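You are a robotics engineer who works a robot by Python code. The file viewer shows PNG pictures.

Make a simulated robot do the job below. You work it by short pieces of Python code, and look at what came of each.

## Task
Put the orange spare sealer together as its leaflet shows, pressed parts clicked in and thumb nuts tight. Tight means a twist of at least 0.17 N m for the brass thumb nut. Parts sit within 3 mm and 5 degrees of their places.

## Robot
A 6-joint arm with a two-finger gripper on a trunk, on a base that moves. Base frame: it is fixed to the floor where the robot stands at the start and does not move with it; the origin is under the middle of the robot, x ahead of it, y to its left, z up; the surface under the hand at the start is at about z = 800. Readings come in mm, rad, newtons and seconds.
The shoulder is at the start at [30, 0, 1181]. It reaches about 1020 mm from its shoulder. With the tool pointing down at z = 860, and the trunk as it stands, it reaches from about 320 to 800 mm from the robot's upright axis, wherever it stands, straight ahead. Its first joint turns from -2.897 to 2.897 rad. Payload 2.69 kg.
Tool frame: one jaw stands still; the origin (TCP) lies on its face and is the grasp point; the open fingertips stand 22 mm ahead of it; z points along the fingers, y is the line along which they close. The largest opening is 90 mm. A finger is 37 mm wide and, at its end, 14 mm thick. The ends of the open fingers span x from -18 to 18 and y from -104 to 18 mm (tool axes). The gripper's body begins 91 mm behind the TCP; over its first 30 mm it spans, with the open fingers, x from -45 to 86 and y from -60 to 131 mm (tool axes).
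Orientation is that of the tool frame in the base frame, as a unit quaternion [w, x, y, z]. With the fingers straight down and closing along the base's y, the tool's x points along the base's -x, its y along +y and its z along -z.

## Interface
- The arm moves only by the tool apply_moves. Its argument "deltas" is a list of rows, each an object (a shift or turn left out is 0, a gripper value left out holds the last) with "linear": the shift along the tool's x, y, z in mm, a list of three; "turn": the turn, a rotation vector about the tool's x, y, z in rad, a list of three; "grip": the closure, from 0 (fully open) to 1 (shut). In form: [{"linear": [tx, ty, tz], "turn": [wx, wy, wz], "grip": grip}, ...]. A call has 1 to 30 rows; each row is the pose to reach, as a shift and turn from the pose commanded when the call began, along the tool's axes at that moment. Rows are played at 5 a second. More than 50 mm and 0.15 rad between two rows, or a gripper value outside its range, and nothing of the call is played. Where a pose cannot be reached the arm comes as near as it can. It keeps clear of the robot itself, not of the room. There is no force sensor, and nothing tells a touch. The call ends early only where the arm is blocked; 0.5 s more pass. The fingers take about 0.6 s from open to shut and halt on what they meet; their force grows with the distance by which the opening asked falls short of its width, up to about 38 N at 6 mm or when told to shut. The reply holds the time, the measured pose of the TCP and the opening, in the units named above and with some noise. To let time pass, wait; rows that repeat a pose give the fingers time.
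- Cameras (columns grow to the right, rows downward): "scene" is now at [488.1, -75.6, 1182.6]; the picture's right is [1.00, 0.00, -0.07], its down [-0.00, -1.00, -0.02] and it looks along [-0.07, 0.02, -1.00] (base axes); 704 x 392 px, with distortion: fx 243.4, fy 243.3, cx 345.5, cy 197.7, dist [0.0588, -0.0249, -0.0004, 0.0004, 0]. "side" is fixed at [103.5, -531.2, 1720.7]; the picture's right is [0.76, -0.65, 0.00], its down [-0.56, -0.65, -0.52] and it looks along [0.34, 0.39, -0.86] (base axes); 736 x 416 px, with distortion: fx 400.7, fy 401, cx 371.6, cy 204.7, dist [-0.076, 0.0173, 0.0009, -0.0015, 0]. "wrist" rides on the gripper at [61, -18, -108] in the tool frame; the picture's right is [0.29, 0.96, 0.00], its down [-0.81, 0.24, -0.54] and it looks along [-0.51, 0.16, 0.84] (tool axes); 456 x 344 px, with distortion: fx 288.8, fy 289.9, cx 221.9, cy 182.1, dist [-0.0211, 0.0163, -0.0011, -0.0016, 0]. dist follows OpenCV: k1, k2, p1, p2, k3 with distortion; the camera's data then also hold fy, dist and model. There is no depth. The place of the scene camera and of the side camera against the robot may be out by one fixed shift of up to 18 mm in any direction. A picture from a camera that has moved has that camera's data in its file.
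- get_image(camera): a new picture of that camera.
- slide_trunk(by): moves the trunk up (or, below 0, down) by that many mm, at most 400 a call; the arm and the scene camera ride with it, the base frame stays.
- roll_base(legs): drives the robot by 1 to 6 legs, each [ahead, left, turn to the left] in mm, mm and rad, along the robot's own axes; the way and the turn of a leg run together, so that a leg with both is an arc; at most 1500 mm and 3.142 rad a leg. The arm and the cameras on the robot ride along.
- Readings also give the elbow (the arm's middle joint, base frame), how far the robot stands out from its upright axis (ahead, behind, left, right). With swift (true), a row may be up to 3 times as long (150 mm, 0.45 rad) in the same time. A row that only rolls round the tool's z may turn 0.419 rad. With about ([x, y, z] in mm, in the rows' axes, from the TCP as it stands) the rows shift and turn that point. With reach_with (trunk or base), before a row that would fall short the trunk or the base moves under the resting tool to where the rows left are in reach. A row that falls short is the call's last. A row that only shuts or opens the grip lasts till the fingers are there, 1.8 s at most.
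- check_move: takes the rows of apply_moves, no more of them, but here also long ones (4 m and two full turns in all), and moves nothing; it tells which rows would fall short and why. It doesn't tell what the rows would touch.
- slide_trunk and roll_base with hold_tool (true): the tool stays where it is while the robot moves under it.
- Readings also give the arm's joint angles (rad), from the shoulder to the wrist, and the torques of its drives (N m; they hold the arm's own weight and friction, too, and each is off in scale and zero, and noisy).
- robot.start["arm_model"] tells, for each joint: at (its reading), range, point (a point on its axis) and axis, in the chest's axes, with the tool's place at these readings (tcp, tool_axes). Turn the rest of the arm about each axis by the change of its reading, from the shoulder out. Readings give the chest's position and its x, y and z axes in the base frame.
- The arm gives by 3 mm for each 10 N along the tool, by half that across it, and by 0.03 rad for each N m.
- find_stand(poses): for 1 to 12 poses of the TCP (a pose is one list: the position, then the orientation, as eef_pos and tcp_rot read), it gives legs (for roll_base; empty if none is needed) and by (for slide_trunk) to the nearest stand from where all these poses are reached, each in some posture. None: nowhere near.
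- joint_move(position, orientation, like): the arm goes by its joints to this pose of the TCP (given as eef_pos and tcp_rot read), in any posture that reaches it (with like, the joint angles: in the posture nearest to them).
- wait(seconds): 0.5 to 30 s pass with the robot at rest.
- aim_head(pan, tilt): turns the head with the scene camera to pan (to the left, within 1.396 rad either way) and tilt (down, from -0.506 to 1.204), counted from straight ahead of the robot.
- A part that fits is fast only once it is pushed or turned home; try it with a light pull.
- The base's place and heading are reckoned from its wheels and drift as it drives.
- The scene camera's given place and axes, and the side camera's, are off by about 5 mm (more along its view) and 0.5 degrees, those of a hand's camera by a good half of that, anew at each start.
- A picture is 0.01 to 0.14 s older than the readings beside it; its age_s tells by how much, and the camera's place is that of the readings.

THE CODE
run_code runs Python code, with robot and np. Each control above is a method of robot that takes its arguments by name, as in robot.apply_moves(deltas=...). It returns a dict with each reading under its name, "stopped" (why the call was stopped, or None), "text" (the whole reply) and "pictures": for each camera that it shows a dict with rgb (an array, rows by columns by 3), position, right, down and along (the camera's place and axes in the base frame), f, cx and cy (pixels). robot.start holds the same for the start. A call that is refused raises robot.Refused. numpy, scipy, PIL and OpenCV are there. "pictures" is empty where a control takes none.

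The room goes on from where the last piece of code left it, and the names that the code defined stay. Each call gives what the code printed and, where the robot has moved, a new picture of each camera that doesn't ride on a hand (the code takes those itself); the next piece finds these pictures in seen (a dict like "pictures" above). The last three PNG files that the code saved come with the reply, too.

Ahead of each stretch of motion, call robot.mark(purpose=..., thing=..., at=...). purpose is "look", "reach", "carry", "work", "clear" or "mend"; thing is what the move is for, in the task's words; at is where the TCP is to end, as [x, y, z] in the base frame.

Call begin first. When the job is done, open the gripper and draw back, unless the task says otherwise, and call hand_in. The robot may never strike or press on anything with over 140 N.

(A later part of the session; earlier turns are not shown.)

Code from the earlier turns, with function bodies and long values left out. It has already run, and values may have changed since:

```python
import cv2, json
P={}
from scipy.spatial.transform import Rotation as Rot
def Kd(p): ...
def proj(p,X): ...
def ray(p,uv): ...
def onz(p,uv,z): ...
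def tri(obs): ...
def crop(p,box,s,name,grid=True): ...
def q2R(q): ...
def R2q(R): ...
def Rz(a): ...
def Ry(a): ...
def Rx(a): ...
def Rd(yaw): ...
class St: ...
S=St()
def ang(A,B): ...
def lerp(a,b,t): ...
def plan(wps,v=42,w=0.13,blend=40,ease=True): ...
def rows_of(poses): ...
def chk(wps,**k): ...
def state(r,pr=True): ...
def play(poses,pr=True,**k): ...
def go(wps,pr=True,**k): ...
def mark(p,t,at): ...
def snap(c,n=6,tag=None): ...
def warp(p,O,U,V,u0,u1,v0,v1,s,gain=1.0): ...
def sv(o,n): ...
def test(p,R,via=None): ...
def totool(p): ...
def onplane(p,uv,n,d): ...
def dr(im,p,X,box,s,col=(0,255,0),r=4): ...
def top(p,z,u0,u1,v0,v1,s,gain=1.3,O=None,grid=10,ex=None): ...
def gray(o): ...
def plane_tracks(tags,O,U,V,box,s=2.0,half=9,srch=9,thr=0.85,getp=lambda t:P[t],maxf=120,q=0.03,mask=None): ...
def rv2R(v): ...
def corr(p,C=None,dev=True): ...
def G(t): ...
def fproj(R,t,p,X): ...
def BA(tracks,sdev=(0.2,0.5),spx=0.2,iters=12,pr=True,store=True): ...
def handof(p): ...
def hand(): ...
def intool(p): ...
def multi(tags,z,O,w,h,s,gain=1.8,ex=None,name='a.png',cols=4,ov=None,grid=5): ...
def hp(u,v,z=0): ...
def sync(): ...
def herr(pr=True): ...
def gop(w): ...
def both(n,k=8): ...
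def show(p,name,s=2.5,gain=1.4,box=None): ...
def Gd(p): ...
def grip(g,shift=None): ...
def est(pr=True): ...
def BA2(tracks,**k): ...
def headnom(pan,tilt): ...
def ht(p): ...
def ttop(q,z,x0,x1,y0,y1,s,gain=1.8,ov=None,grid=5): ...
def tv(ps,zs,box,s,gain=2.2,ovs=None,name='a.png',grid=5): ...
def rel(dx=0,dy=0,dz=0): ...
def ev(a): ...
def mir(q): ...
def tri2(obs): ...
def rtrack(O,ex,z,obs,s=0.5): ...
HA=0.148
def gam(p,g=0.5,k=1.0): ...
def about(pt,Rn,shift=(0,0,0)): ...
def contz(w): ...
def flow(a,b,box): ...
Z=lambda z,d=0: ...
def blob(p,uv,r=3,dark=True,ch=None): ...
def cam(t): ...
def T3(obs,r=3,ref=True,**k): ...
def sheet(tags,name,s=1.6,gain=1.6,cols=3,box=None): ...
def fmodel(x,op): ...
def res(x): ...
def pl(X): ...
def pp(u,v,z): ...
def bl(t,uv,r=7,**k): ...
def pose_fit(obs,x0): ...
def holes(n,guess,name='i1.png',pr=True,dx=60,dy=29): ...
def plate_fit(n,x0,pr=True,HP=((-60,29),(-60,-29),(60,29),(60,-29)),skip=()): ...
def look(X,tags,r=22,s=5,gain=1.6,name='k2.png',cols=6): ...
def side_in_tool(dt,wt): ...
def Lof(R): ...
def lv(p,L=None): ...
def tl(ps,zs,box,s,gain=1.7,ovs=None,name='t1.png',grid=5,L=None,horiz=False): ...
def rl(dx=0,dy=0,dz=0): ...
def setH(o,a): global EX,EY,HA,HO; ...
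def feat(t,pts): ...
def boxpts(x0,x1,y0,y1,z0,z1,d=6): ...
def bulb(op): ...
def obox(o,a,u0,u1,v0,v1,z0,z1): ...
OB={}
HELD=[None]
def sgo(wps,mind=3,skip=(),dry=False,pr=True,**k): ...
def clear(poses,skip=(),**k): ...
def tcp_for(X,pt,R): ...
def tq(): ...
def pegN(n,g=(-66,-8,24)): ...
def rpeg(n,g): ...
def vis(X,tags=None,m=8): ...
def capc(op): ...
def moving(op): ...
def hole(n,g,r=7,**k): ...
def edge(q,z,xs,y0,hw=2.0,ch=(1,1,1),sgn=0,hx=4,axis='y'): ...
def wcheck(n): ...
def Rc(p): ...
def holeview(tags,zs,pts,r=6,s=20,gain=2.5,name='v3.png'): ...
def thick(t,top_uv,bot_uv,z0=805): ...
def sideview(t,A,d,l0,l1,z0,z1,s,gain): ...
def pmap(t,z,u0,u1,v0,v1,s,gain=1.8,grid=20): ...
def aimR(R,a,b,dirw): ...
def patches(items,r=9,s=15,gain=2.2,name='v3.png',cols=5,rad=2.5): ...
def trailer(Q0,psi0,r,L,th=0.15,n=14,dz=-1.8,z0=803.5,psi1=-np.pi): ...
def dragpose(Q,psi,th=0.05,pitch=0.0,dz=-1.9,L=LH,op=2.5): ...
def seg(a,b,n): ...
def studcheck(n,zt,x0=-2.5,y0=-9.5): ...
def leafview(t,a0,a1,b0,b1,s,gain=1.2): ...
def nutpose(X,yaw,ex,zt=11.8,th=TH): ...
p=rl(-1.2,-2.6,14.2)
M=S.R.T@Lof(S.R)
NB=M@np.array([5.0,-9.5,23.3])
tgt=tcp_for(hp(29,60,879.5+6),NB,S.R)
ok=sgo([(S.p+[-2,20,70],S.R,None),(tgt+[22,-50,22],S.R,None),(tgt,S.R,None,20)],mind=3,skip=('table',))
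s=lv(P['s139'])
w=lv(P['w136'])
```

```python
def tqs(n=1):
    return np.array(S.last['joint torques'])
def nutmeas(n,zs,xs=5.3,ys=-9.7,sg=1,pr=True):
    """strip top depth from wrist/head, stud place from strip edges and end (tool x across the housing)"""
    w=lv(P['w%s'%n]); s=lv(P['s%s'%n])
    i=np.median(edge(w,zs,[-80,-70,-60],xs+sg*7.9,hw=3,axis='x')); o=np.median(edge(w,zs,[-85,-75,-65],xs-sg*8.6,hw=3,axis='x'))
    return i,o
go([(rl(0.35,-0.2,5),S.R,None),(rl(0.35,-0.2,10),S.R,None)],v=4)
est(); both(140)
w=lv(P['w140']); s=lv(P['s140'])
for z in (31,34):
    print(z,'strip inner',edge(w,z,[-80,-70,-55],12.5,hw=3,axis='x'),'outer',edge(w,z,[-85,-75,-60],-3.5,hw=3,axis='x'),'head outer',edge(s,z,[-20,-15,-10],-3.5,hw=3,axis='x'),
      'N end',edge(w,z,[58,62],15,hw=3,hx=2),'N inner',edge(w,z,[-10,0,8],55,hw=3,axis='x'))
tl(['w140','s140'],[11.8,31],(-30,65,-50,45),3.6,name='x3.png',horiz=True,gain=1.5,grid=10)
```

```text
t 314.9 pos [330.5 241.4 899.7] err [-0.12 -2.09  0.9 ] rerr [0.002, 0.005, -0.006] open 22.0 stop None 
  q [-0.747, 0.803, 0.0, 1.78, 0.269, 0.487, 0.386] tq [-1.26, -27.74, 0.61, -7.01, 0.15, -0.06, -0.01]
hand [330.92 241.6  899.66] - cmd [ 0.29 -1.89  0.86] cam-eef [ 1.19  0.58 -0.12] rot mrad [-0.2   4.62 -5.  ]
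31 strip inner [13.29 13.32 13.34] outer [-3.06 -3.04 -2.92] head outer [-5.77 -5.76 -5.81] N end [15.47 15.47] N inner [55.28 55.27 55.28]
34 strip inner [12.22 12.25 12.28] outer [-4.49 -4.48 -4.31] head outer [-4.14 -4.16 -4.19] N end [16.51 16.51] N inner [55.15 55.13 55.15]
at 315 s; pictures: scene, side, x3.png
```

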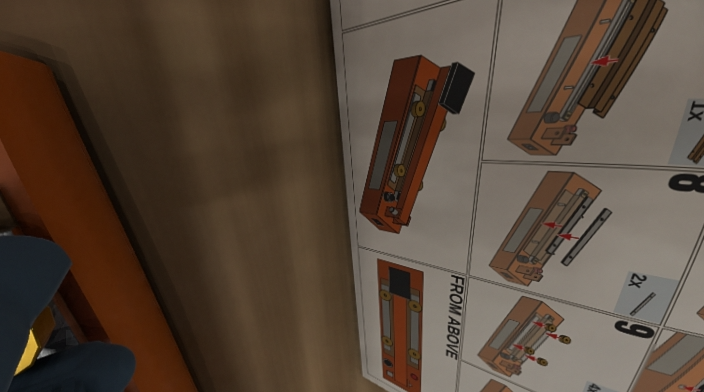

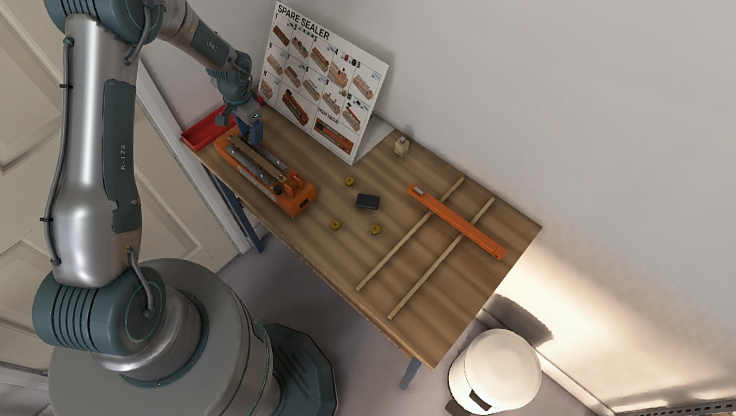

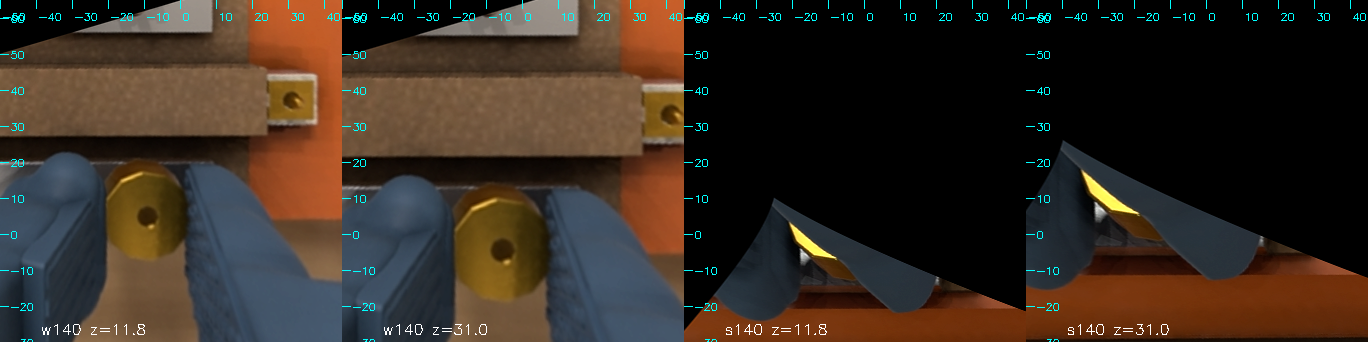

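```python
def stripz(n,z0,xs=5.3):
    w=lv(P['w%s'%n]); r=[]
    for z in (z0,z0+2):
        i=np.median(edge(w,z,[-80,-70,-55],xs+7.9-0.35*(z-z0),hw=3,axis='x')); nn=np.median(edge(w,z,[-25,-15,-5],xs+49.8,hw=3,axis='x')); o=np.median(edge(w,z,[-80,-70,-60],xs-8.5-0.47*(z-z0),hw=3,axis='x')); r.append((nn-(i+o)/2,nn))
    t=(50.15-r[0][0])/(r[1][0]-r[0][0]); return z0+2*t,r[0][1]+t*(r[1][1]-r[0][1])-49.8
print(stripz(139,40.8),stripz(140,30.7))
go([(rl(0,0,6),S.R,None)],v=3)
est(); both(141)
print(stripz(141,26))
tl(['w141','s141'],[11.8,26],(-30,65,-50,45),3.6,name='x3.png',horiz=True,gain=1.5,grid=10)
```

```text
(np.float64(40.78540145985401), np.float64(5.270656934306572)) (np.float64(31.097350993377482), np.float64(5.462119205298016))
t 315.6 pos [331.2 241.2 898.1] err [ 0.58 -2.29  5.3 ] rerr [0.004, 0.007, -0.005] open 21.3 stop None 
  q [-0.747, 0.81, 0.0, 1.778, 0.274, 0.482, 0.38] tq [-1.32, -21.54, 0.23, -4.8, -0.2, -0.36, -0.01]
hand [330.88 241.28 898.08] - cmd [ 0.26 -2.22  5.28] cam-eef [-0.91  0.21 -0.07] rot mrad [ 1.27  4.83 -5.47]
(np.float64(28.49999999999999), np.float64(5.055000000000007))
at 316 s; pictures: scene, side, x3.png
```

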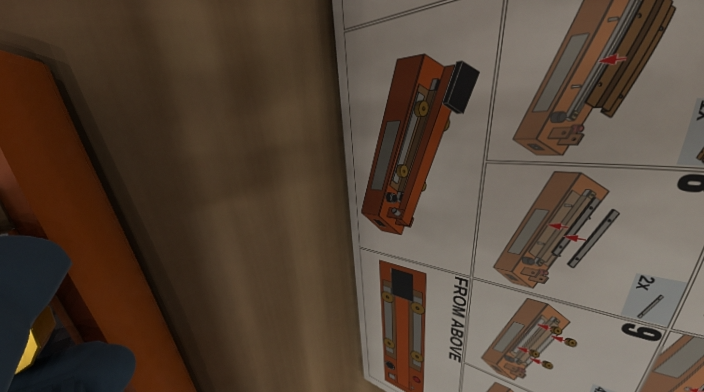

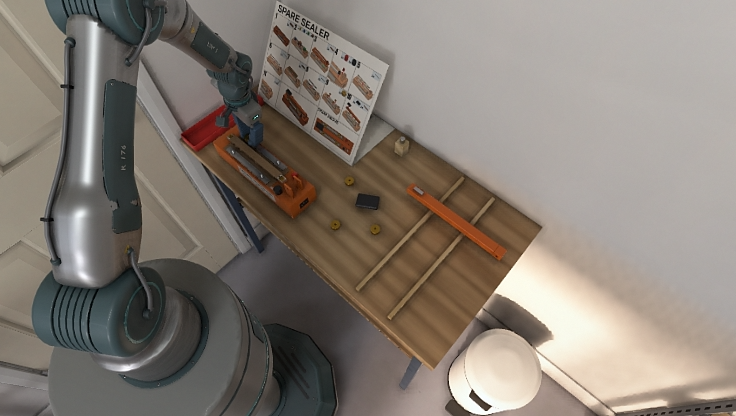

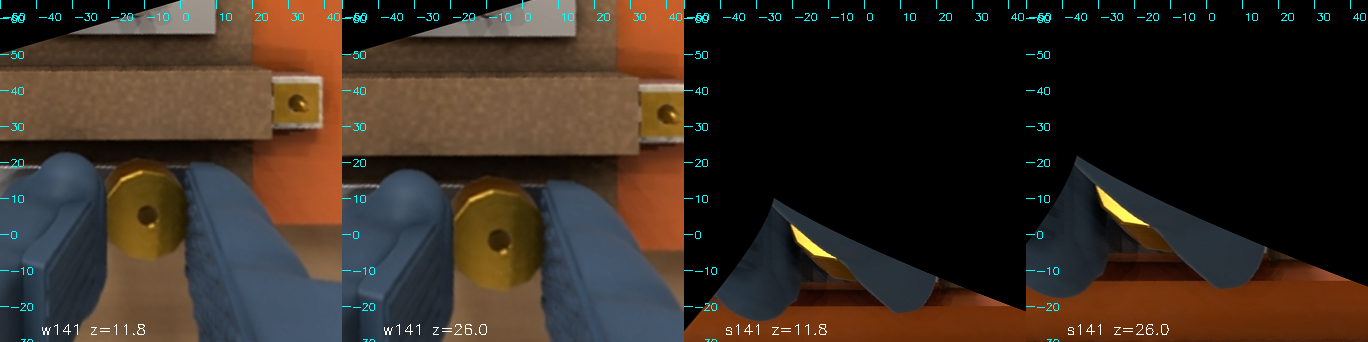

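```python
L=Lof(S.R)
NAX=S.p+L@np.array([5.2,-9.6,0]); NAX[2]=0     # nut axis in command coordinates
YO=4.5
def spose(N,yaw,z,g): R=Rd(yaw); return (np.array([N[0],N[1],z])-R@np.array([0,YO,0]),R,g)
HELD[0]=None
mark('clear','brass thumb nut',S.p+[0,0,20])
p1=rl(0,0,-4); 
play([(p1,S.R,S.g),(p1,S.R,gop(27))])
ph=spose(NAX,HA,912.5,gop(14))
mark('reach','brass thumb nut',ph[0])
go([(rl(0,1.5,-17),S.R,gop(27),9),(ph[0],ph[1],ph[2],9)],blend=3,w=0.08)
est(); both(142)
print(stripz(142,44,xs=0))
tl(['w142','s142'],[26.5,44],(-30,65,-50,45),3.6,name='x3.png',horiz=True,gain=1.5,grid=10,ovs=[[('c',0,YO,12.2)],[('c',0,YO,2.5)]])
```

```text
t 316.3 pos [331.3 241.7 898.4] err [ 0.68 -1.79  1.6 ] rerr [0.0, 0.0, -0.004] open 26.8 stop None 
  q [-0.749, 0.805, 0.0, 1.785, 0.267, 0.473, 0.387] tq [-0.53, -27.14, -0.14, -5.71, -0.18, -0.06, 0.07]
t 317.7 pos [326.9 225.7 912.7] err [-0.46 -3.12  0.2 ] rerr [-0.0, 0.004, -0.006] open 13.9 stop None 
  q [-0.784, 0.785, 0.0, 1.756, 0.005, 0.6, 0.651] tq [-2.09, -26.56, -0.38, -6.98, -0.04, 0.19, 0.07]
hand [327.35 225.76 913.03] - cmd [-0.01 -3.06  0.53] cam-eef [1.28 0.16 0.95] rot mrad [-1.57  3.58 -6.29]
(np.float64(44.363636363636374), np.float64(0.08272727272726854))
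at 318 s; pictures: scene, side, x3.png
```

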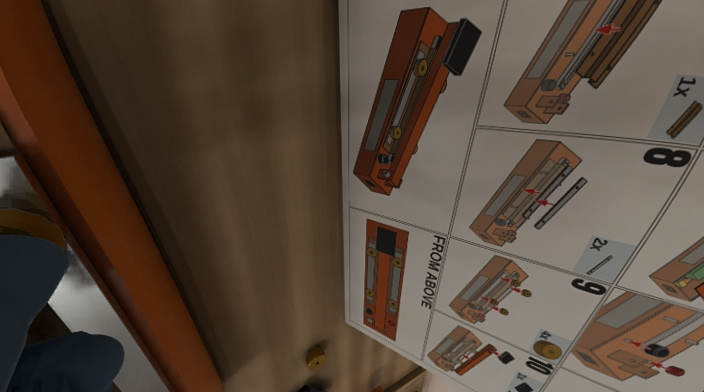

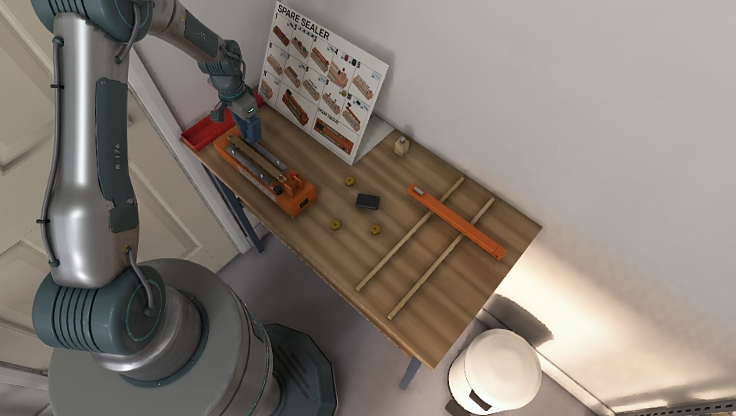

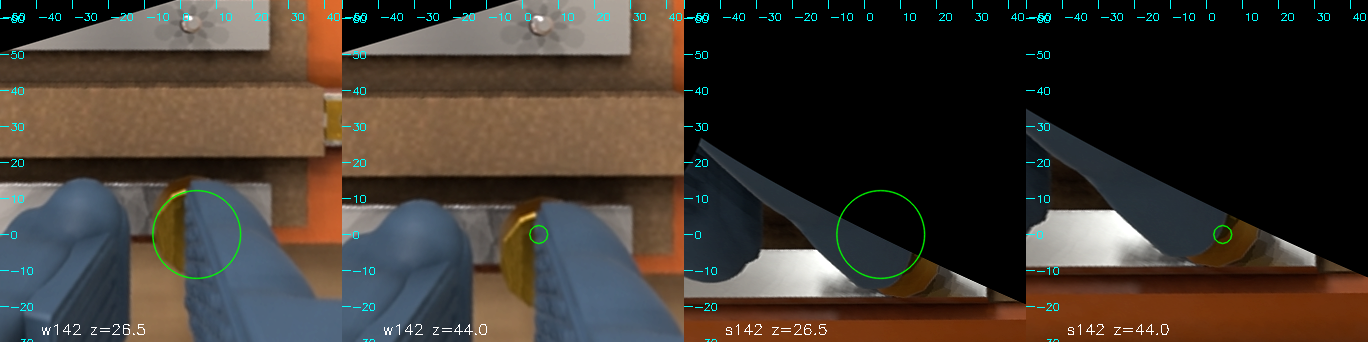

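```python
def stroke(N,y0,y1,z0,z1,g,step=0.40):
    n=int(np.ceil(abs(y1-y0)/step+0.6)); w=np.ones(n)
    if n>2: w[0]=0.7; w[-1]=0.7
    ts=np.cumsum(w)/w.sum()
    return [spose(N,y0+(y1-y0)*t,z0+(z1-z0)*t,g) for t in ts]
def playroll(poses,pr=True):
    """rows that turn the tool about its own z through the point (0,YO)"""
    ab=np.array([0,YO,22.]); 
    while poses:
        m=len(poses)
        while m>1 and (m>30 or any(ang(S.R,q[1])>3.05 for q in poses[:m]) or sum(ang(a[1],b[1]) for a,b in zip([(0,S.R)]+poses[:m],poses[:m]))>3.05): m-=1
        ch,poses=poses[:m],poses[m:]
        rows=[dict(linear=[float(round(x,3)) for x in S.R.T@((p+R@ab)-(S.p+S.R@ab))],turn=[float(round(x,5)) for x in Rot.from_matrix(S.R.T@R).as_rotvec()],grip=float(g)) for p,R,g in ch]
        r=robot.apply_moves(deltas=rows,about=[float(x) for x in ab])
        S.p,S.R,S.g=ch[-1][0].copy(),ch[-1][1].copy(),ch[-1][2]; state(r,pr and not poses)
        if r['stopped'] or 'short' in r['text']: print('!!!',r['text']); raise RuntimeError('stopped')
mark('work','brass thumb nut',spose(NAX,-2.08,904,S.g)[0])
ps=stroke(NAX,HA,-2.08,904.5,903.5,S.g)
clear([spose(NAX,HA,908,S.g)]+stroke(NAX,HA,-2.08,908,908,S.g),skip=('stud+29+60',))
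print(robot.check_move(deltas=rows_of(ps))['text'])
play([spose(NAX,HA,908,S.g),spose(NAX,HA,904.5,S.g)]); est()
try: playroll(ps)
except robot.Refused as e: print('REFUSED',e)
est(); both(143)
sv(np.clip(crop(P['w143'],(0,0,456,344),2.5,None)*1.4,0,255).astype(np.uint8),'x1.png')
```

```text
clearance: ['fixed/hat 6.4 @1/8', 'fixed/rail 9.6 @2/8', 'moving/hat 14.0 @2/8', 'moving/rail 17.0 @3/8', 'fixed/stripF 17.5 @1/8', 'fixed/flange 20.4 @1/8']
every row is in reach
t 318.3 pos [326.9 227.9 908.7] err [-0.46 -0.92  4.2 ] rerr [0.002, 0.004, -0.006] open 13.9 stop None 
  q [-0.784, 0.798, 0.0, 1.752, 0.005, 0.592, 0.653] tq [-2.57, -24.51, 0.07, -6.26, 0.1, -0.42, 0.1]
hand [327.23 227.55 908.34] - cmd [-0.13 -1.27  3.84] cam-eef [ 0.94 -0.99 -1.02] rot mrad [ 0.02  3.58 -4.89]
t 320.4 pos [322.8 234.4 907.7] err [-0.03 -1.08  4.2 ] rerr [0.003, -0.001, -0.005] open 13.9 stop None 
  q [-0.798, 0.799, 0.0, 1.747, 0.003, 0.592, 2.88] tq [-1.76, -23.59, 0.87, -5.01, 0.09, 0.21, 0.12]
hand [323.06 234.46 907.91] - cmd [ 0.23 -1.02  4.41] cam-eef [0.74 0.17 0.61] rot mrad [ 3.71  2.58 -4.34]
at 320 s; pictures: scene, side, x1.png
```

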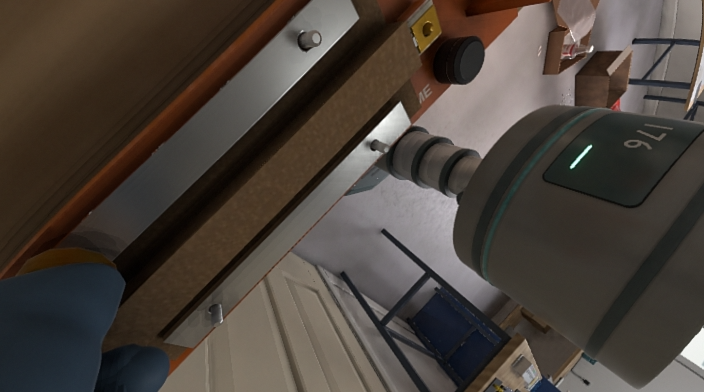

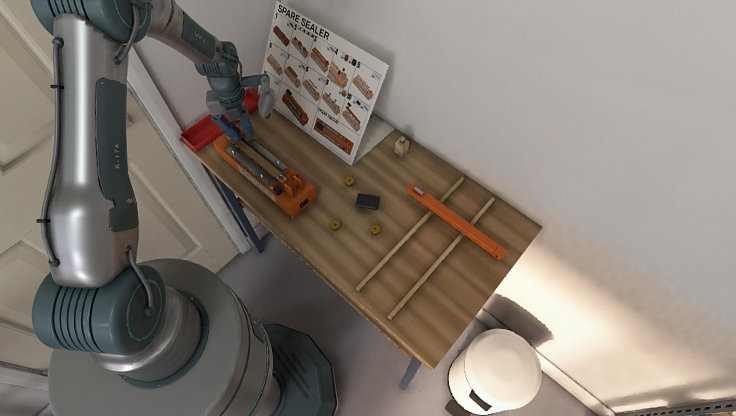

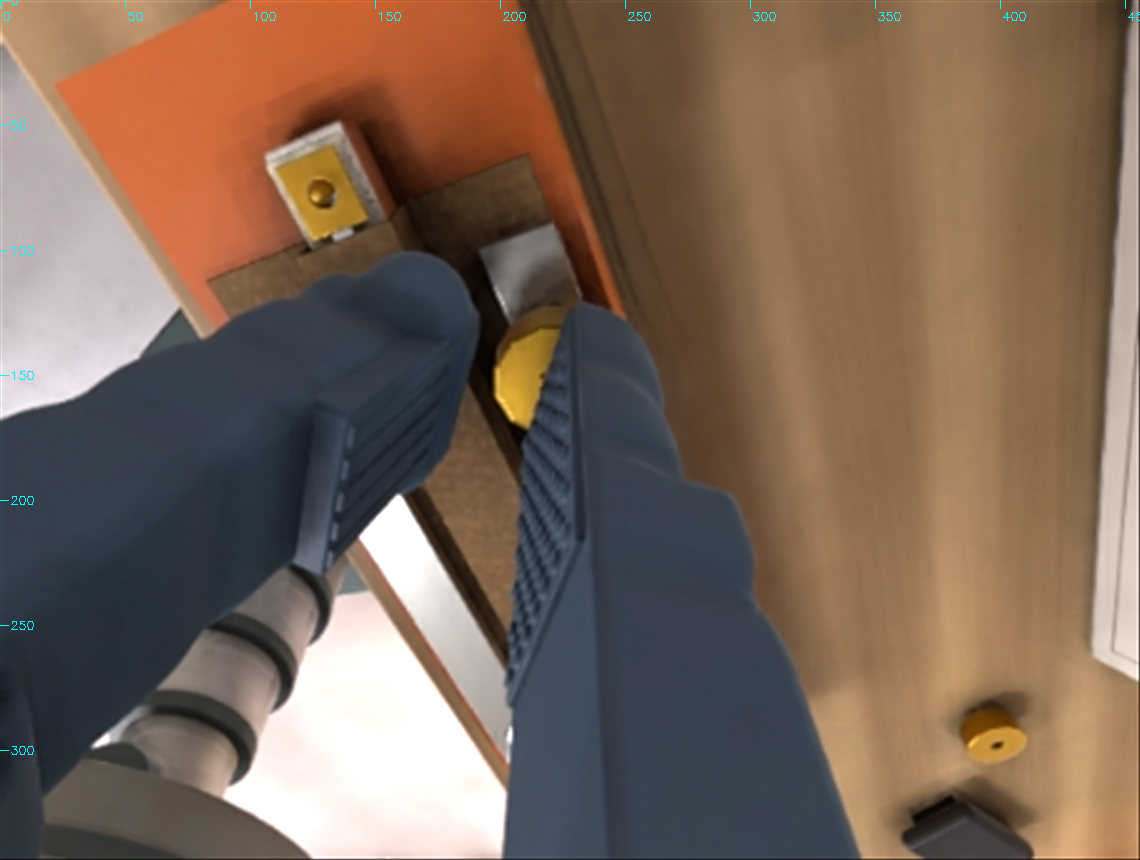

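```python
A=[ttop(lv(P[t]),z,-16,20,-14,12,16,g,[('c',0,YO,12.4)],2) for t,z,g in(('w142',26.3,2.2),('w143',22,1.3))]
sv(np.hstack(A),'x4.png')
def hview(n,z,yaw_off=None,r=45,s=5,gain=1.5,name='x3.png',cams='ws'):
    """views in housing axes (x=+v up), centred on the finger's spin point"""
    Lh=Rd(HA-np.pi/2); out=[]
    for c in cams:
        p=P[c+str(n)]; q=lv(p,Lh); o=Lh.T@p['cmd'][1]@np.array([0,YO,0]); q['position']=q['position']-o
        out.append(q)
    return out
w,s=hview(143,0)
sv(np.hstack([ttop(q,z,-70,60,-75,30,3.5,1.5,[('c',0,0,12.2),('c',0,-58,2.5)],10) for q in (w,s) for z in(22,39.3)]),'x3.png')
```

```text
at 320 s; pictures: x4.png, x3.png
```

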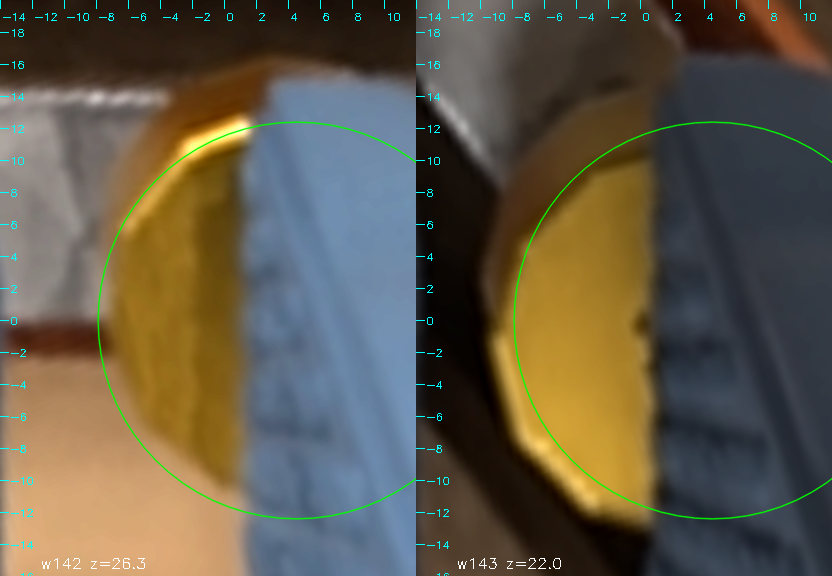

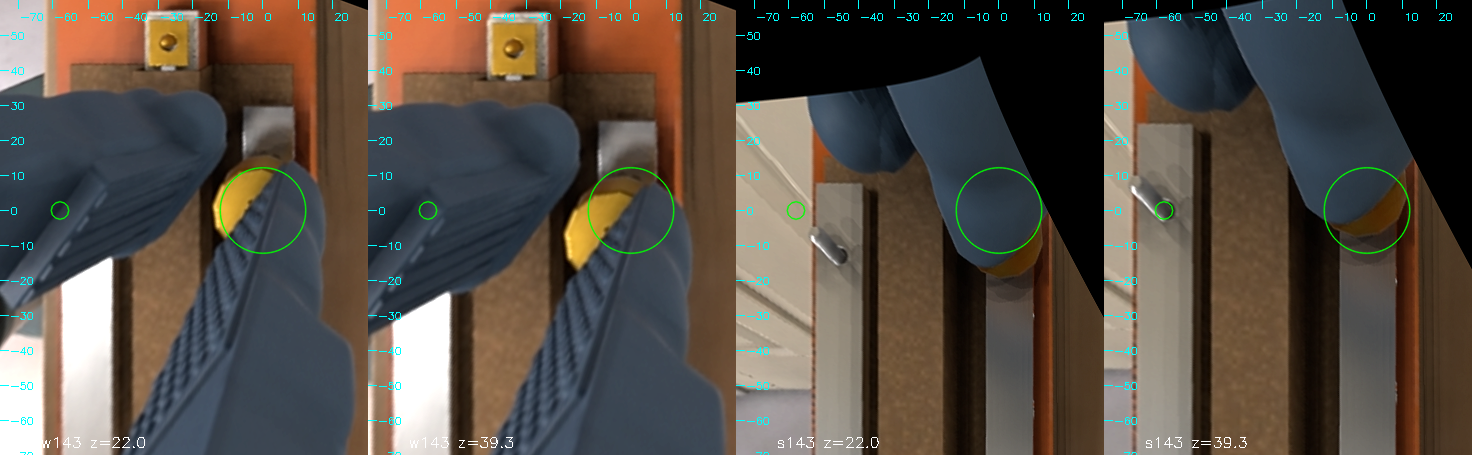

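```python
print(w['position'],s['position'])
for z in (38,40):
    print(z,'w',edge(w,z,[18,22],-8.7,hw=2.5,hx=1.5),edge(w,z,[18,22],7.4,hw=2.5,hx=1.5),edge(w,z,[-30,-50,-70],-50,hw=2.5),'end',edge(w,z,[-4,0,4],25.4,hw=2.5,hx=1.5,axis='x'),
      's',edge(s,z,[-20,-40,-60,-90],-7.5,hw=3),edge(s,z,[-20,-40,-60,-90],8,hw=3),edge(s,z,[-20,-40,-60,-90],-50,hw=3))
```

```text
[  60.86   21.06 -107.  ] [-81.66  17.95 -69.17]
38 w [-9.12 -8.95] [7.64 7.48] [-51.09 -51.09 -51.03] end [25.81 25.73 25.72] s [-7.53 -7.54 -7.53 -7.59] [8.61 8.37 8.34 8.34] [-49.01 -49.07 -49.13 -49.31]
40 w [-9.49 -9.36] [7.41 7.28] [-52.01 -52.   -51.96] end [25.32 25.24 25.23] s [-8.01 -8.02 -8.01 -8.06] [8.44 8.19 8.15 8.16] [-50.26 -50.33 -50.38 -50.56]
at 320 s; pictures: none, as the robot has not moved
```

```python
Y0,Y1=3.58,-2.08
g=S.g
back=[spose(NAX,Y1,909.5,g)]+stroke(NAX,Y1,Y0,910.5,910.5,g,step=0.41)
fw=[spose(NAX,Y0,906.5,g),spose(NAX,Y0,903.8,g)]+stroke(NAX,Y0,Y1,903.8,901.8,g,step=0.41)
clear(back,skip=('stud+29+60',))
print(robot.check_move(deltas=rows_of(back[:8]))['text'])
playroll(back); est()
playroll(fw); est(); both(144)
def zfromhead(n,z0):
    w,s=hview(n,0)
    sv(np.hstack([ttop(w,z0,-20,45,-25,25,6,1.5,[('r',0,0,50.8,16.2)],5),ttop(w,22,-20,45,-25,25,6,1.5,[('c',0,0,12.2)],5),ttop(s,z0,-20,45,-83,-33,6,1.8,[('c',0,-58,3)],5)]),'x3.png')
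zfromhead(144,37)
```

```text
clearance: ['fixed/hat 8.7 @1/16', 'fixed/rail 11.9 @8/16', 'moving/hat 15.5 @1/16', 'moving/rail 18.5 @1/16', 'fixed/stripF 19.0 @1/16', 'fixed/flange 21.9 @1/16']
every row is in reach
t 324.6 pos [324.8 235.5 911.8] err [-0.05 -1.86  1.3 ] rerr [0.001, -0.004, 0.001] open 13.9 stop None 
  q [-0.799, 0.794, 0.0, 1.745, -0.002, 0.597, -2.777] tq [-1.49, -27.59, 0.63, -6.93, -0.07, 0.12, 0.14]
hand [324.63 235.76 911.31] - cmd [-0.21 -1.6   0.81] cam-eef [-0.47  0.73 -1.41] rot mrad [ 0.16 -2.13 -0.74]
t 329.0 pos [323.8 232.9 906.4] err [ 0.97 -2.58  4.6 ] rerr [0.002, -0.003, -0.007] open 13.9 stop None 
  q [-0.799, 0.801, 0.0, 1.749, -0.003, 0.585, 2.89] tq [-3.07, -21.28, 0.54, -5.29, 0.26, -0.42, -0.01]
hand [323.49 233.23 906.68] - cmd [ 0.66 -2.25  4.88] cam-eef [-0.9   0.94  0.79] rot mrad [ 3.88 -4.89 -8.43]
at 329 s; pictures: scene, side, x3.png
```

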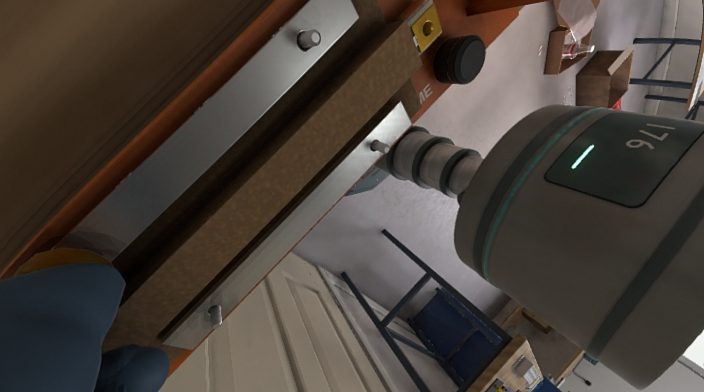

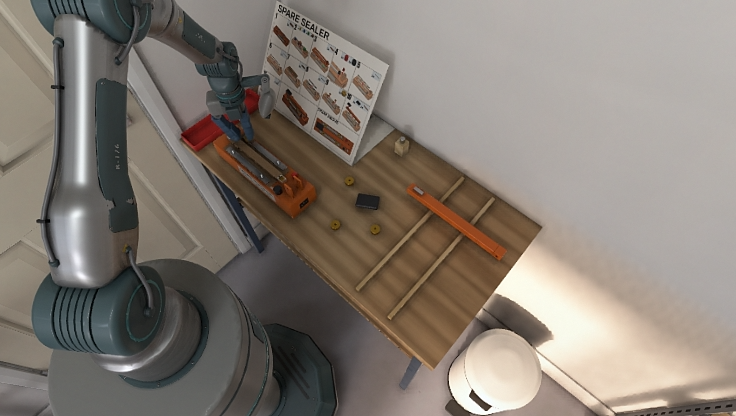

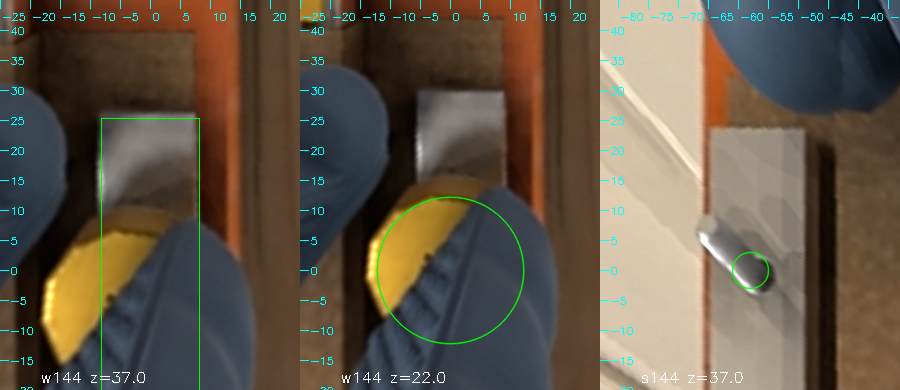

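```python
def zend(n,z0):
    w,s=hview(n,0); r=[]
    for z in (z0,z0+1):
        a=np.median(edge(w,z,[-4,0,4],25.6,hw=2.5,hx=1.5,axis='x'))-25.4; b=np.median(edge(s,z,[-62,-58,-54],25,hw=3,hx=1.5,axis='x'))-25.1; r.append((a,b))
    t=(r[0][0]-r[0][1])/((r[1][1]-r[0][1])-(r[1][0]-r[0][0])); return round(z0+t,2),round(r[0][0]+t*(r[1][0]-r[0][0]),2)
print(zend(143,39),zend(144,38))
A=[ttop(lv(P[t]),z,-16,20,-14,12,16,g,[('c',0,YO,12.4)],2) for t,z,g in(('w143',22,1.3),('w144',22,1.3))]
sv(np.hstack(A),'x4.png')
sv(np.hstack([np.clip(crop(P[t],(0,200,200,340),4,None)*2.5,0,255).astype(np.uint8) for t in('s143','s144')]),'x2.png')
```

```text
(np.float64(39.61), np.float64(-0.07)) (np.float64(38.78), np.float64(0.36))
at 329 s; pictures: x4.png, x2.png
```

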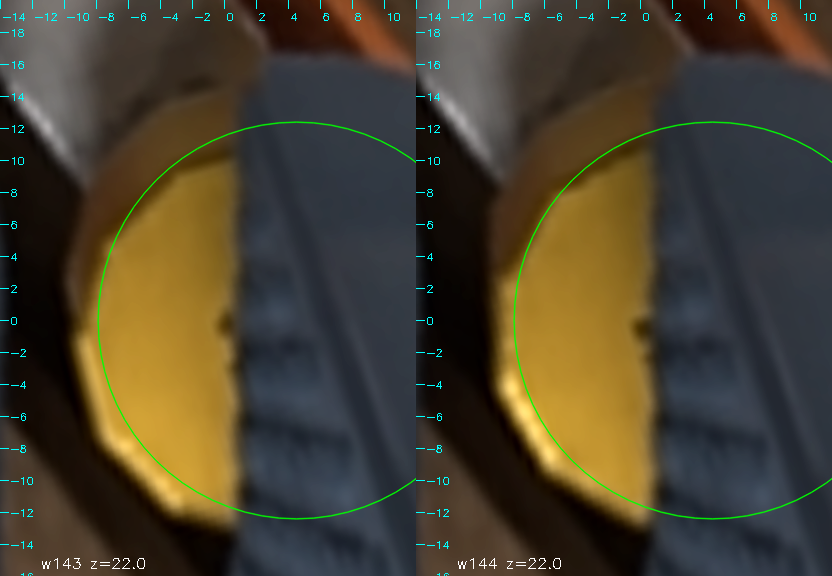

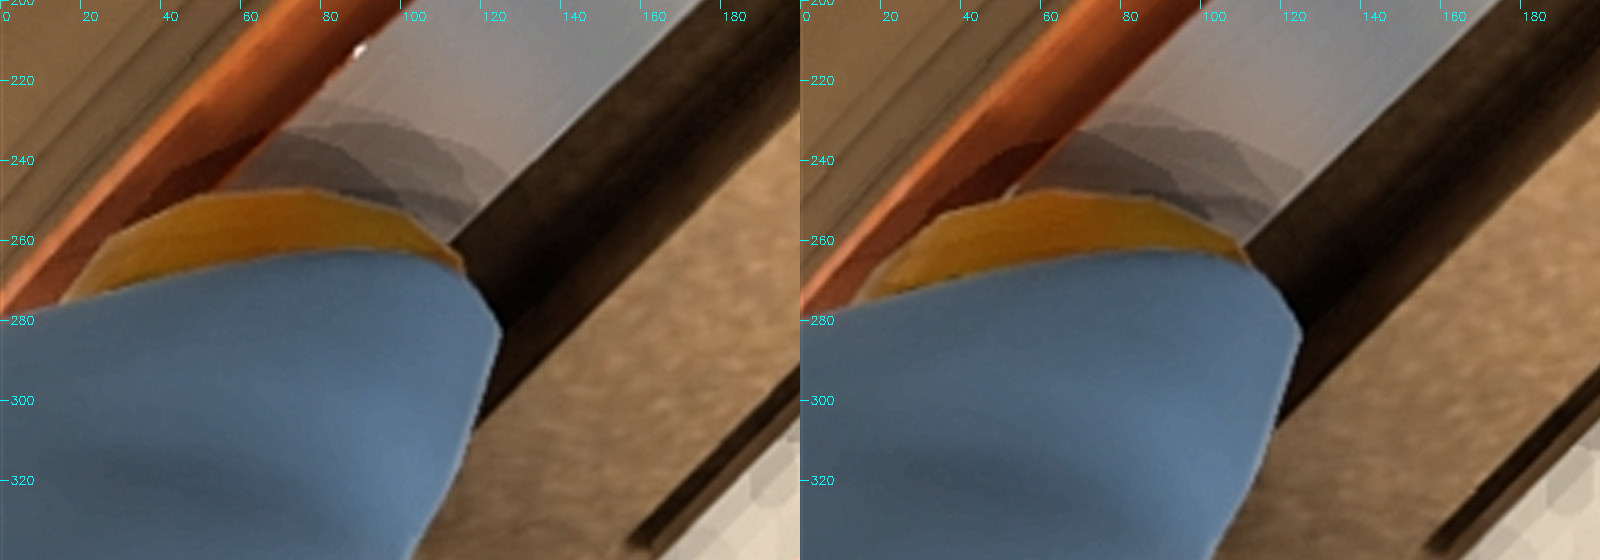

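```python
w,s=hview(144,0)
sv(np.hstack([ttop(s,z,-20,16,-18,18,9,2.5,[('c',0.3,-0.5,12.2)],5) for z in (31,33,35,37)]),'x3.png')
sv(np.hstack([ttop(w,z,-16,22,-18,18,9,1.8,[('c',0.3,-0.5,12.2)],5) for z in (22,31,33,35)]),'x4.png')
```

```text
at 329 s; pictures: x3.png, x4.png
```

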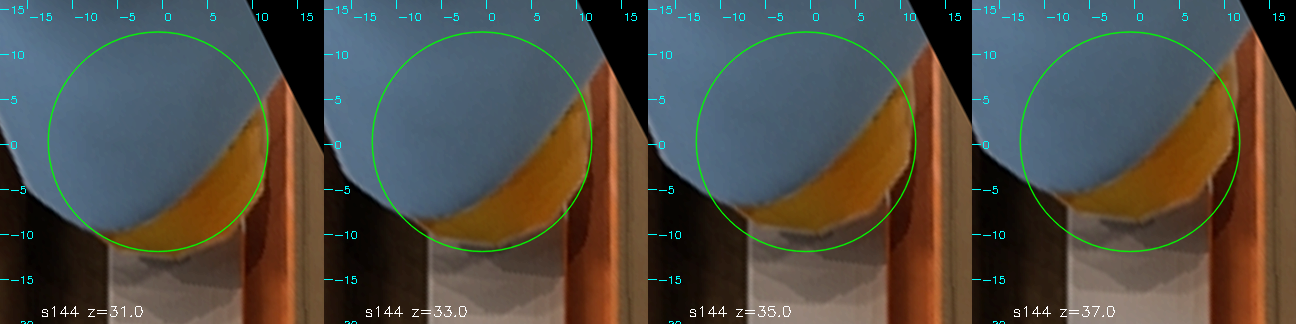

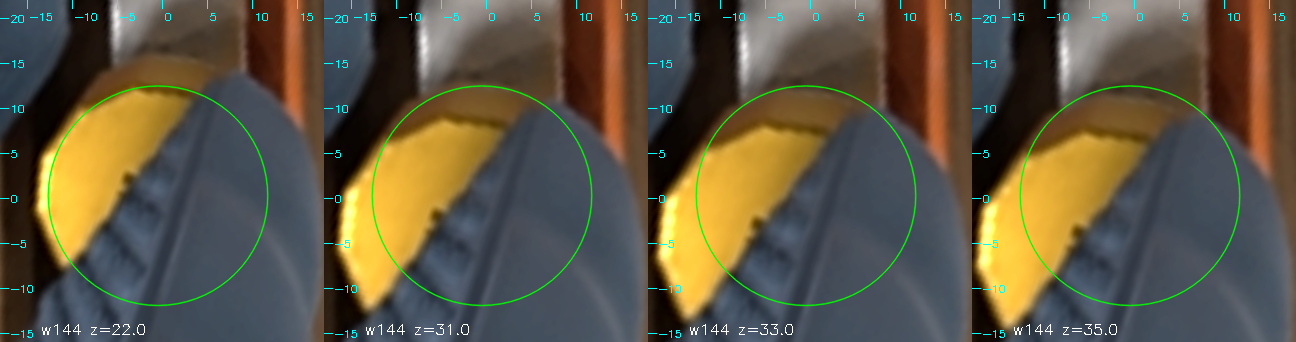

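```python
playroll([spose(NAX,Y1,909.5,g)]+stroke(NAX,Y1,HA,912.5,912.5,g,step=0.41))
est(); both(145)
print(stripz(142,44,xs=0),stripz(145,44,xs=0))
A=[ttop(lv(P[t]),z,-16,20,-14,32,11,g_,[('c',0,YO,12.4)],2) for t,z,g_ in(('w142',26.3,2.2),('w145',26.3,2.2))]
B=[ttop(lv(P[t]),z,-16,20,-14,32,11,g_,[('c',0,YO,12.4)],2) for t,z,g_ in(('s142',37.5,2.2),('s145',37.5,2.2))]
sv(np.vstack([np.hstack(A),np.hstack(B)]),'x4.png')
```

```text
Traceback (most recent call last):
  File "code232", line 2, in <module>
    playroll([spose(NAX,Y1,909.5,g)]+stroke(NAX,Y1,HA,912.5,912.5,g,step=0.41))
    ~~~~~~~~^^^^^^^^^^^^^^^^^^^^^^^^^^^^^^^^^^^^^^^^^^^^^^^^^^^^^^^^^^^^^^^^^^^
  File "code226", line 15, in playroll
    r=robot.apply_moves(deltas=rows,about=[float(x) for x in ab])
Refused: row 2 steps farther than a row can; nothing moved
at 329 s; pictures: scene, side
```

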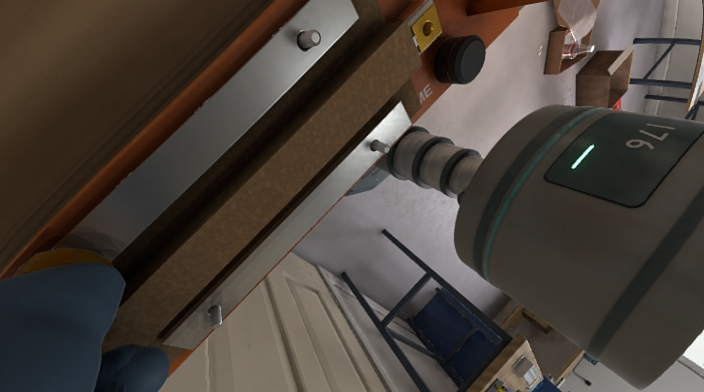

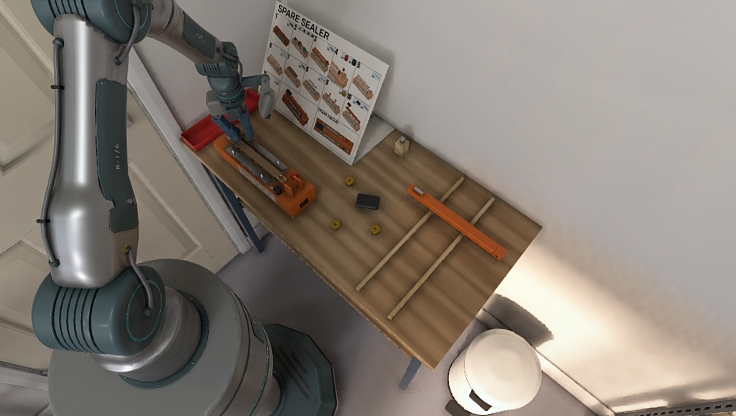

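```python
playroll([spose(NAX,Y1,912.0,g)]+stroke(NAX,Y1,HA,912.0,912.5,g,step=0.41))
est(); both(145)
print(stripz(142,44,xs=0),stripz(145,44,xs=0))
A=[ttop(lv(P[t]),z,-16,20,-14,32,11,g_,[('c',0,YO,12.4)],2) for t,z,g_ in(('w142',26.3,2.2),('w145',26.3,2.2))]
B=[ttop(lv(P[t]),z,-16,20,-14,32,11,g_,[('c',0,YO,12.4)],2) for t,z,g_ in(('s142',37.5,2.2),('s145',37.5,2.2))]
sv(np.vstack([np.hstack(A),np.hstack(B)]),'x4.png')
```

```text
t 330.9 pos [327.6 227.4 913.2] err [ 0.24 -1.42  0.7 ] rerr [0.002, 0.006, 0.002] open 13.9 stop None 
  q [-0.784, 0.785, 0.0, 1.754, 0.005, 0.6, 0.644] tq [-1.54, -26.18, 0.39, -7.01, -0.05, 0.17, 0.19]
hand [327.86 227.01 913.47] - cmd [ 0.5  -1.81  0.97] cam-eef [ 0.75 -1.11  0.78] rot mrad [1.83 4.69 1.6 ]
(np.float64(44.363636363636374), np.float64(0.08272727272726854)) (np.float64(45.45454545454545), np.float64(0.4509090909090929))
at 331 s; pictures: scene, side, x4.png
```

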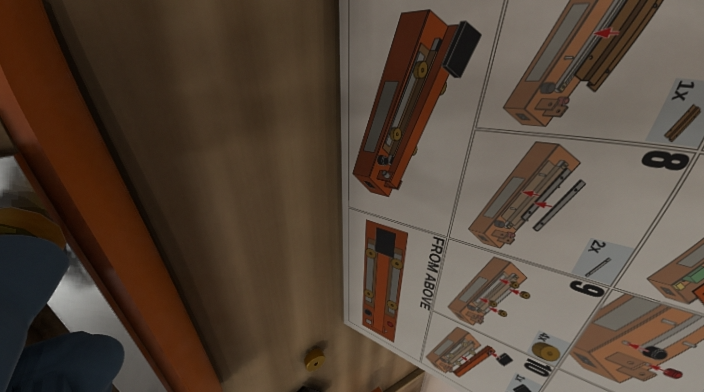

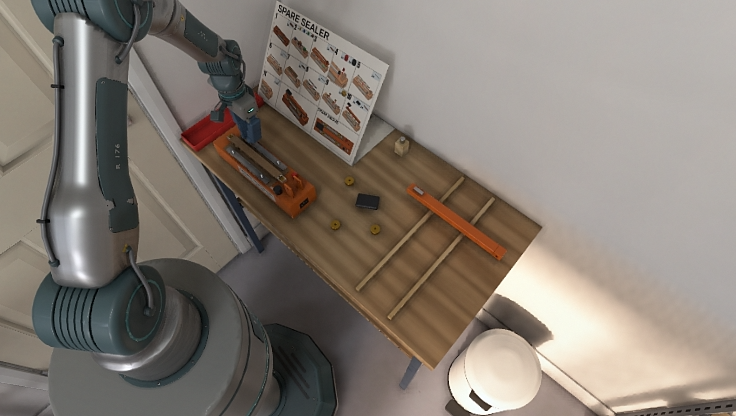

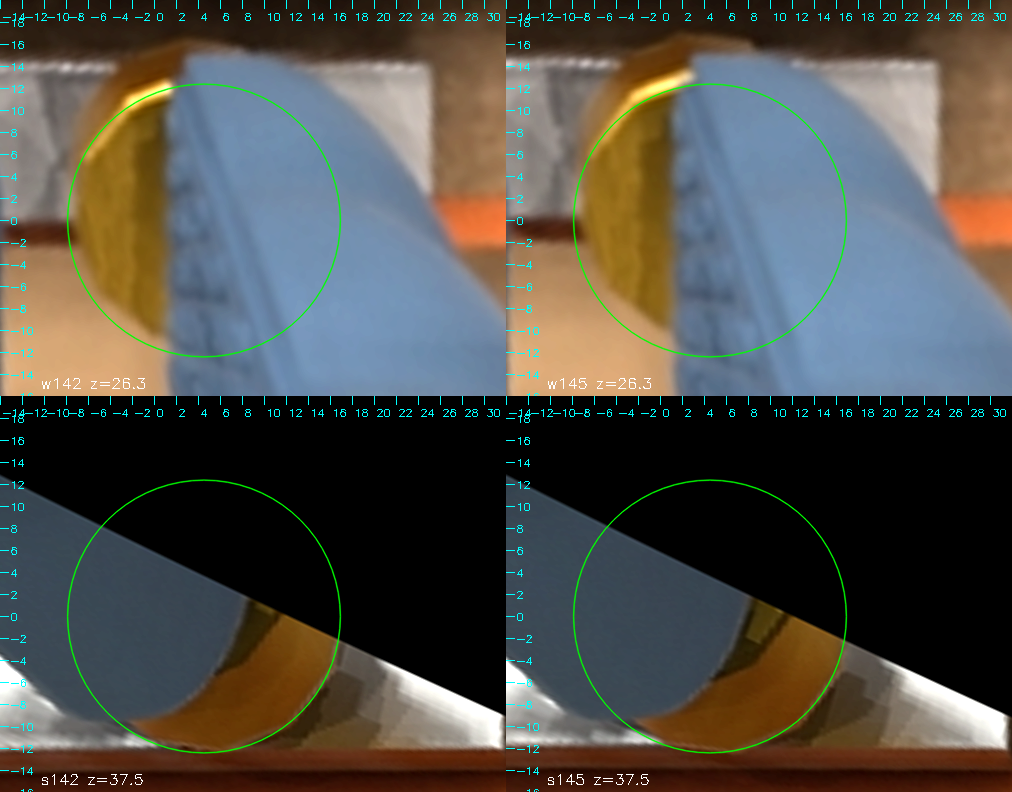

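```python
YO=3.0
mark('work','brass thumb nut',spose(NAX,HA,903.5,g)[0])
play([spose(NAX,HA,908.5,g),spose(NAX,HA,903.5,g)]); both(146,4)
playroll([spose(NAX,HA-0.2,903.5,g)]); both(147,4)
playroll([spose(NAX,HA-0.4,903.5,g)]); both(148,4)
playroll([spose(NAX,HA-0.6,903.5,g),spose(NAX,HA-0.785,903.5,g)]); both(149,4)
def rays(o,cx,cy,s,x1,y0):
    for a in range(0,360,30):
        p=(int((cy-y0+10.5*np.sin(np.radians(a)))*s),int((x1-cx-10.5*np.cos(np.radians(a)))*s)); q=(int((cy-y0+14.5*np.sin(np.radians(a)))*s),int((x1-cx-14.5*np.cos(np.radians(a)))*s)); cv2.line(o,p,q,(0,255,0),1)
    return o
A=[rays(ttop(lv(P['w%d'%n]),21.6,-16,20,-14,8,15,2.0,None,2),0,YO,15,20,-14) for n in(146,147,148,149)]
sv(np.hstack(A),'x4.png')
```

```text
t 331.5 pos [327.  230.2 906.8] err [-0.16 -0.11  3.3 ] rerr [0.002, 0.002, -0.006] open 13.9 stop None 
  q [-0.787, 0.801, 0.0, 1.747, 0.005, 0.592, 0.653] tq [-1.36, -22.62, 0.2, -5.47, -0.03, -0.35, -0.02]
t 332.1 pos [326.7 230.6 906.8] err [0.14 0.31 3.3 ] rerr [0.006, 0.002, -0.002] open 13.9 stop None 
  q [-0.787, 0.799, 0.0, 1.749, 0.007, 0.586, 0.853] tq [-1.83, -23.6, 0.43, -4.97, 0.05, 0.08, 0.07]
t 332.7 pos [327.9 229.4 907. ] err [ 1.93 -0.99  3.5 ] rerr [0.008, -0.001, -0.003] open 13.9 stop None 
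  q [-0.789, 0.798, 0.0, 1.754, 0.005, 0.581, 1.054] tq [-2.19, -23.84, 0.85, -4.76, 0.0, 0.35, 0.1]
t 333.5 pos [326.8 229.2 906.9] err [ 1.86 -1.69  3.4 ] rerr [-0.004, -0.001, 0.001] open 13.9 stop None 
  q [-0.792, 0.799, 0.0, 1.752, -0.003, 0.588, 1.445] tq [-0.94, -23.58, 0.18, -5.89, 0.15, -0.24, -0.09]
at 333 s; pictures: scene, side, x4.png
```

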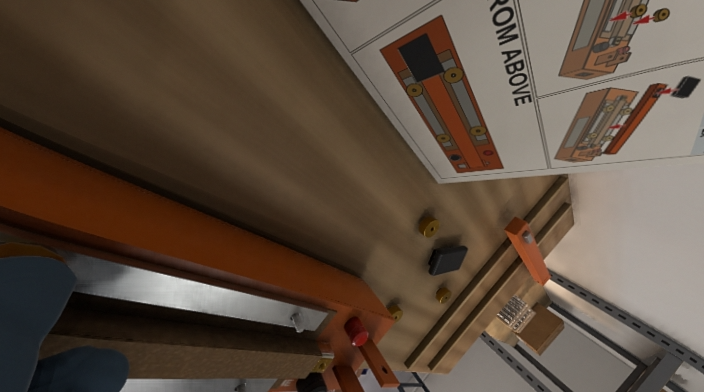

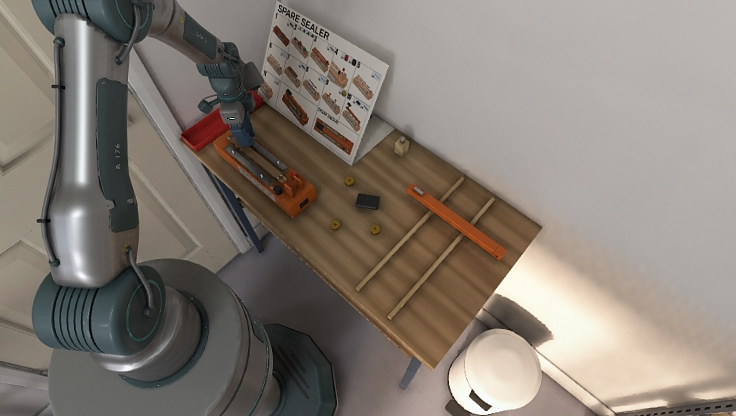

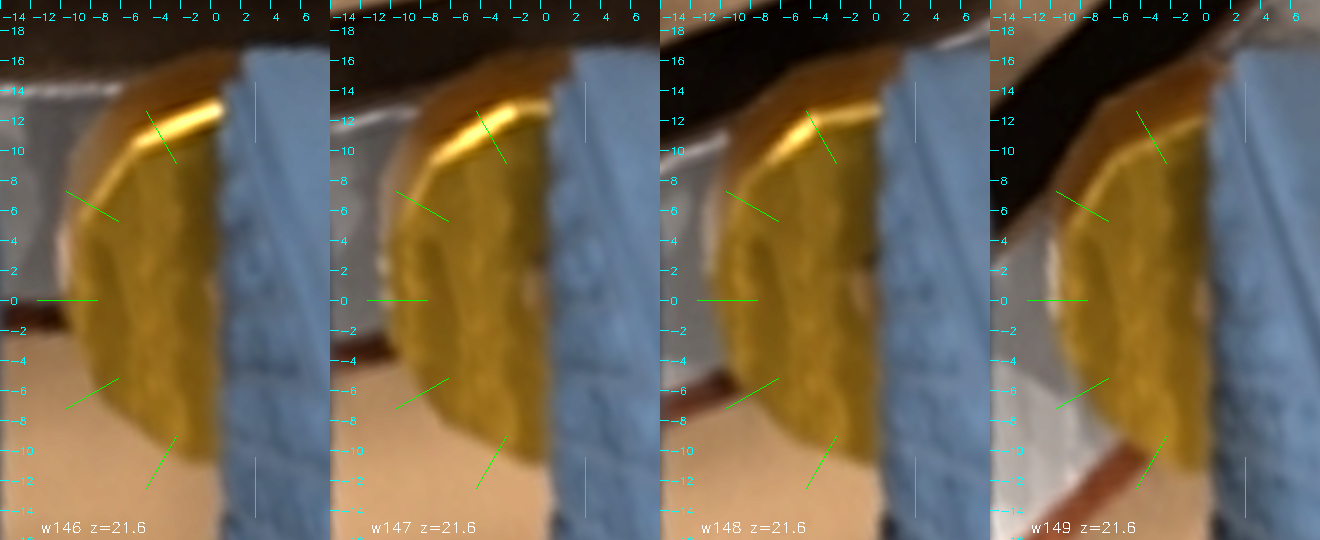

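```python
def tqavg(n=40):
    T=[];E=[]
    for i in range(n):
        r=robot.get_image(camera='side'); 
        if 'joint torques' not in r: print(r.keys()); return None
        T.append(r['joint torques']); E.append(r['eef_pos'])
    T=np.array(T); print('tq',np.round(T.mean(0),3),'sd',np.round(T.std(0),3),'pos',np.round(np.mean(E,0),2),'t',r['time_s']); return T.mean(0)
tqavg(20)
y=HA-0.785
play([spose(NAX,y,898.3,g)]); both(150,4); tqavg(20)
playroll([spose(NAX,y-0.2,898.3,g)]); both(151,4); tqavg(20)
playroll([spose(NAX,y-0.4,898.3,g)]); both(152,4); tqavg(20)
A=[rays(ttop(lv(P['w%d'%n]),21.6,-16,20,-14,8,15,2.0,None,2),0,YO,15,20,-14) for n in(149,150,151,152)]
sv(np.hstack(A),'x4.png')
```

```text
dict_keys(['stopped', 'text', 'taken', 'pictures'])
t 333.8 pos [326.7 229.2 906.9] err [ 1.76 -1.69  8.6 ] rerr [-0.001, -0.002, 0.001] open 13.9 stop None 
  q [-0.792, 0.801, 0.0, 1.752, -0.003, 0.585, 1.447] tq [-1.11, -16.63, 0.44, -3.5, 0.02, -0.53, -0.03]
dict_keys(['stopped', 'text', 'taken', 'pictures'])
t 334.4 pos [323.9 228.4 906.9] err [-0.6 -2.9  8.6] rerr [0.005, -0.004, -0.001] open 13.9 stop None 
  q [-0.794, 0.799, 0.0, 1.754, -0.005, 0.579, 1.649] tq [-2.55, -17.57, 0.44, -3.78, 0.18, -0.78, 0.04]
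dict_keys(['stopped', 'text', 'taken', 'pictures'])
t 335.0 pos [323.6 228.8 906.9] err [-0.55 -2.99  8.6 ] rerr [0.002, -0.001, -0.001] open 13.9 stop None 
  q [-0.792, 0.801, 0.0, 1.751, 0.0, 0.585, 1.847] tq [-1.26, -17.91, 0.47, -5.25, 0.01, -1.25, 0.09]
dict_keys(['stopped', 'text', 'taken', 'pictures'])
at 335 s; pictures: scene, side, x4.png
```

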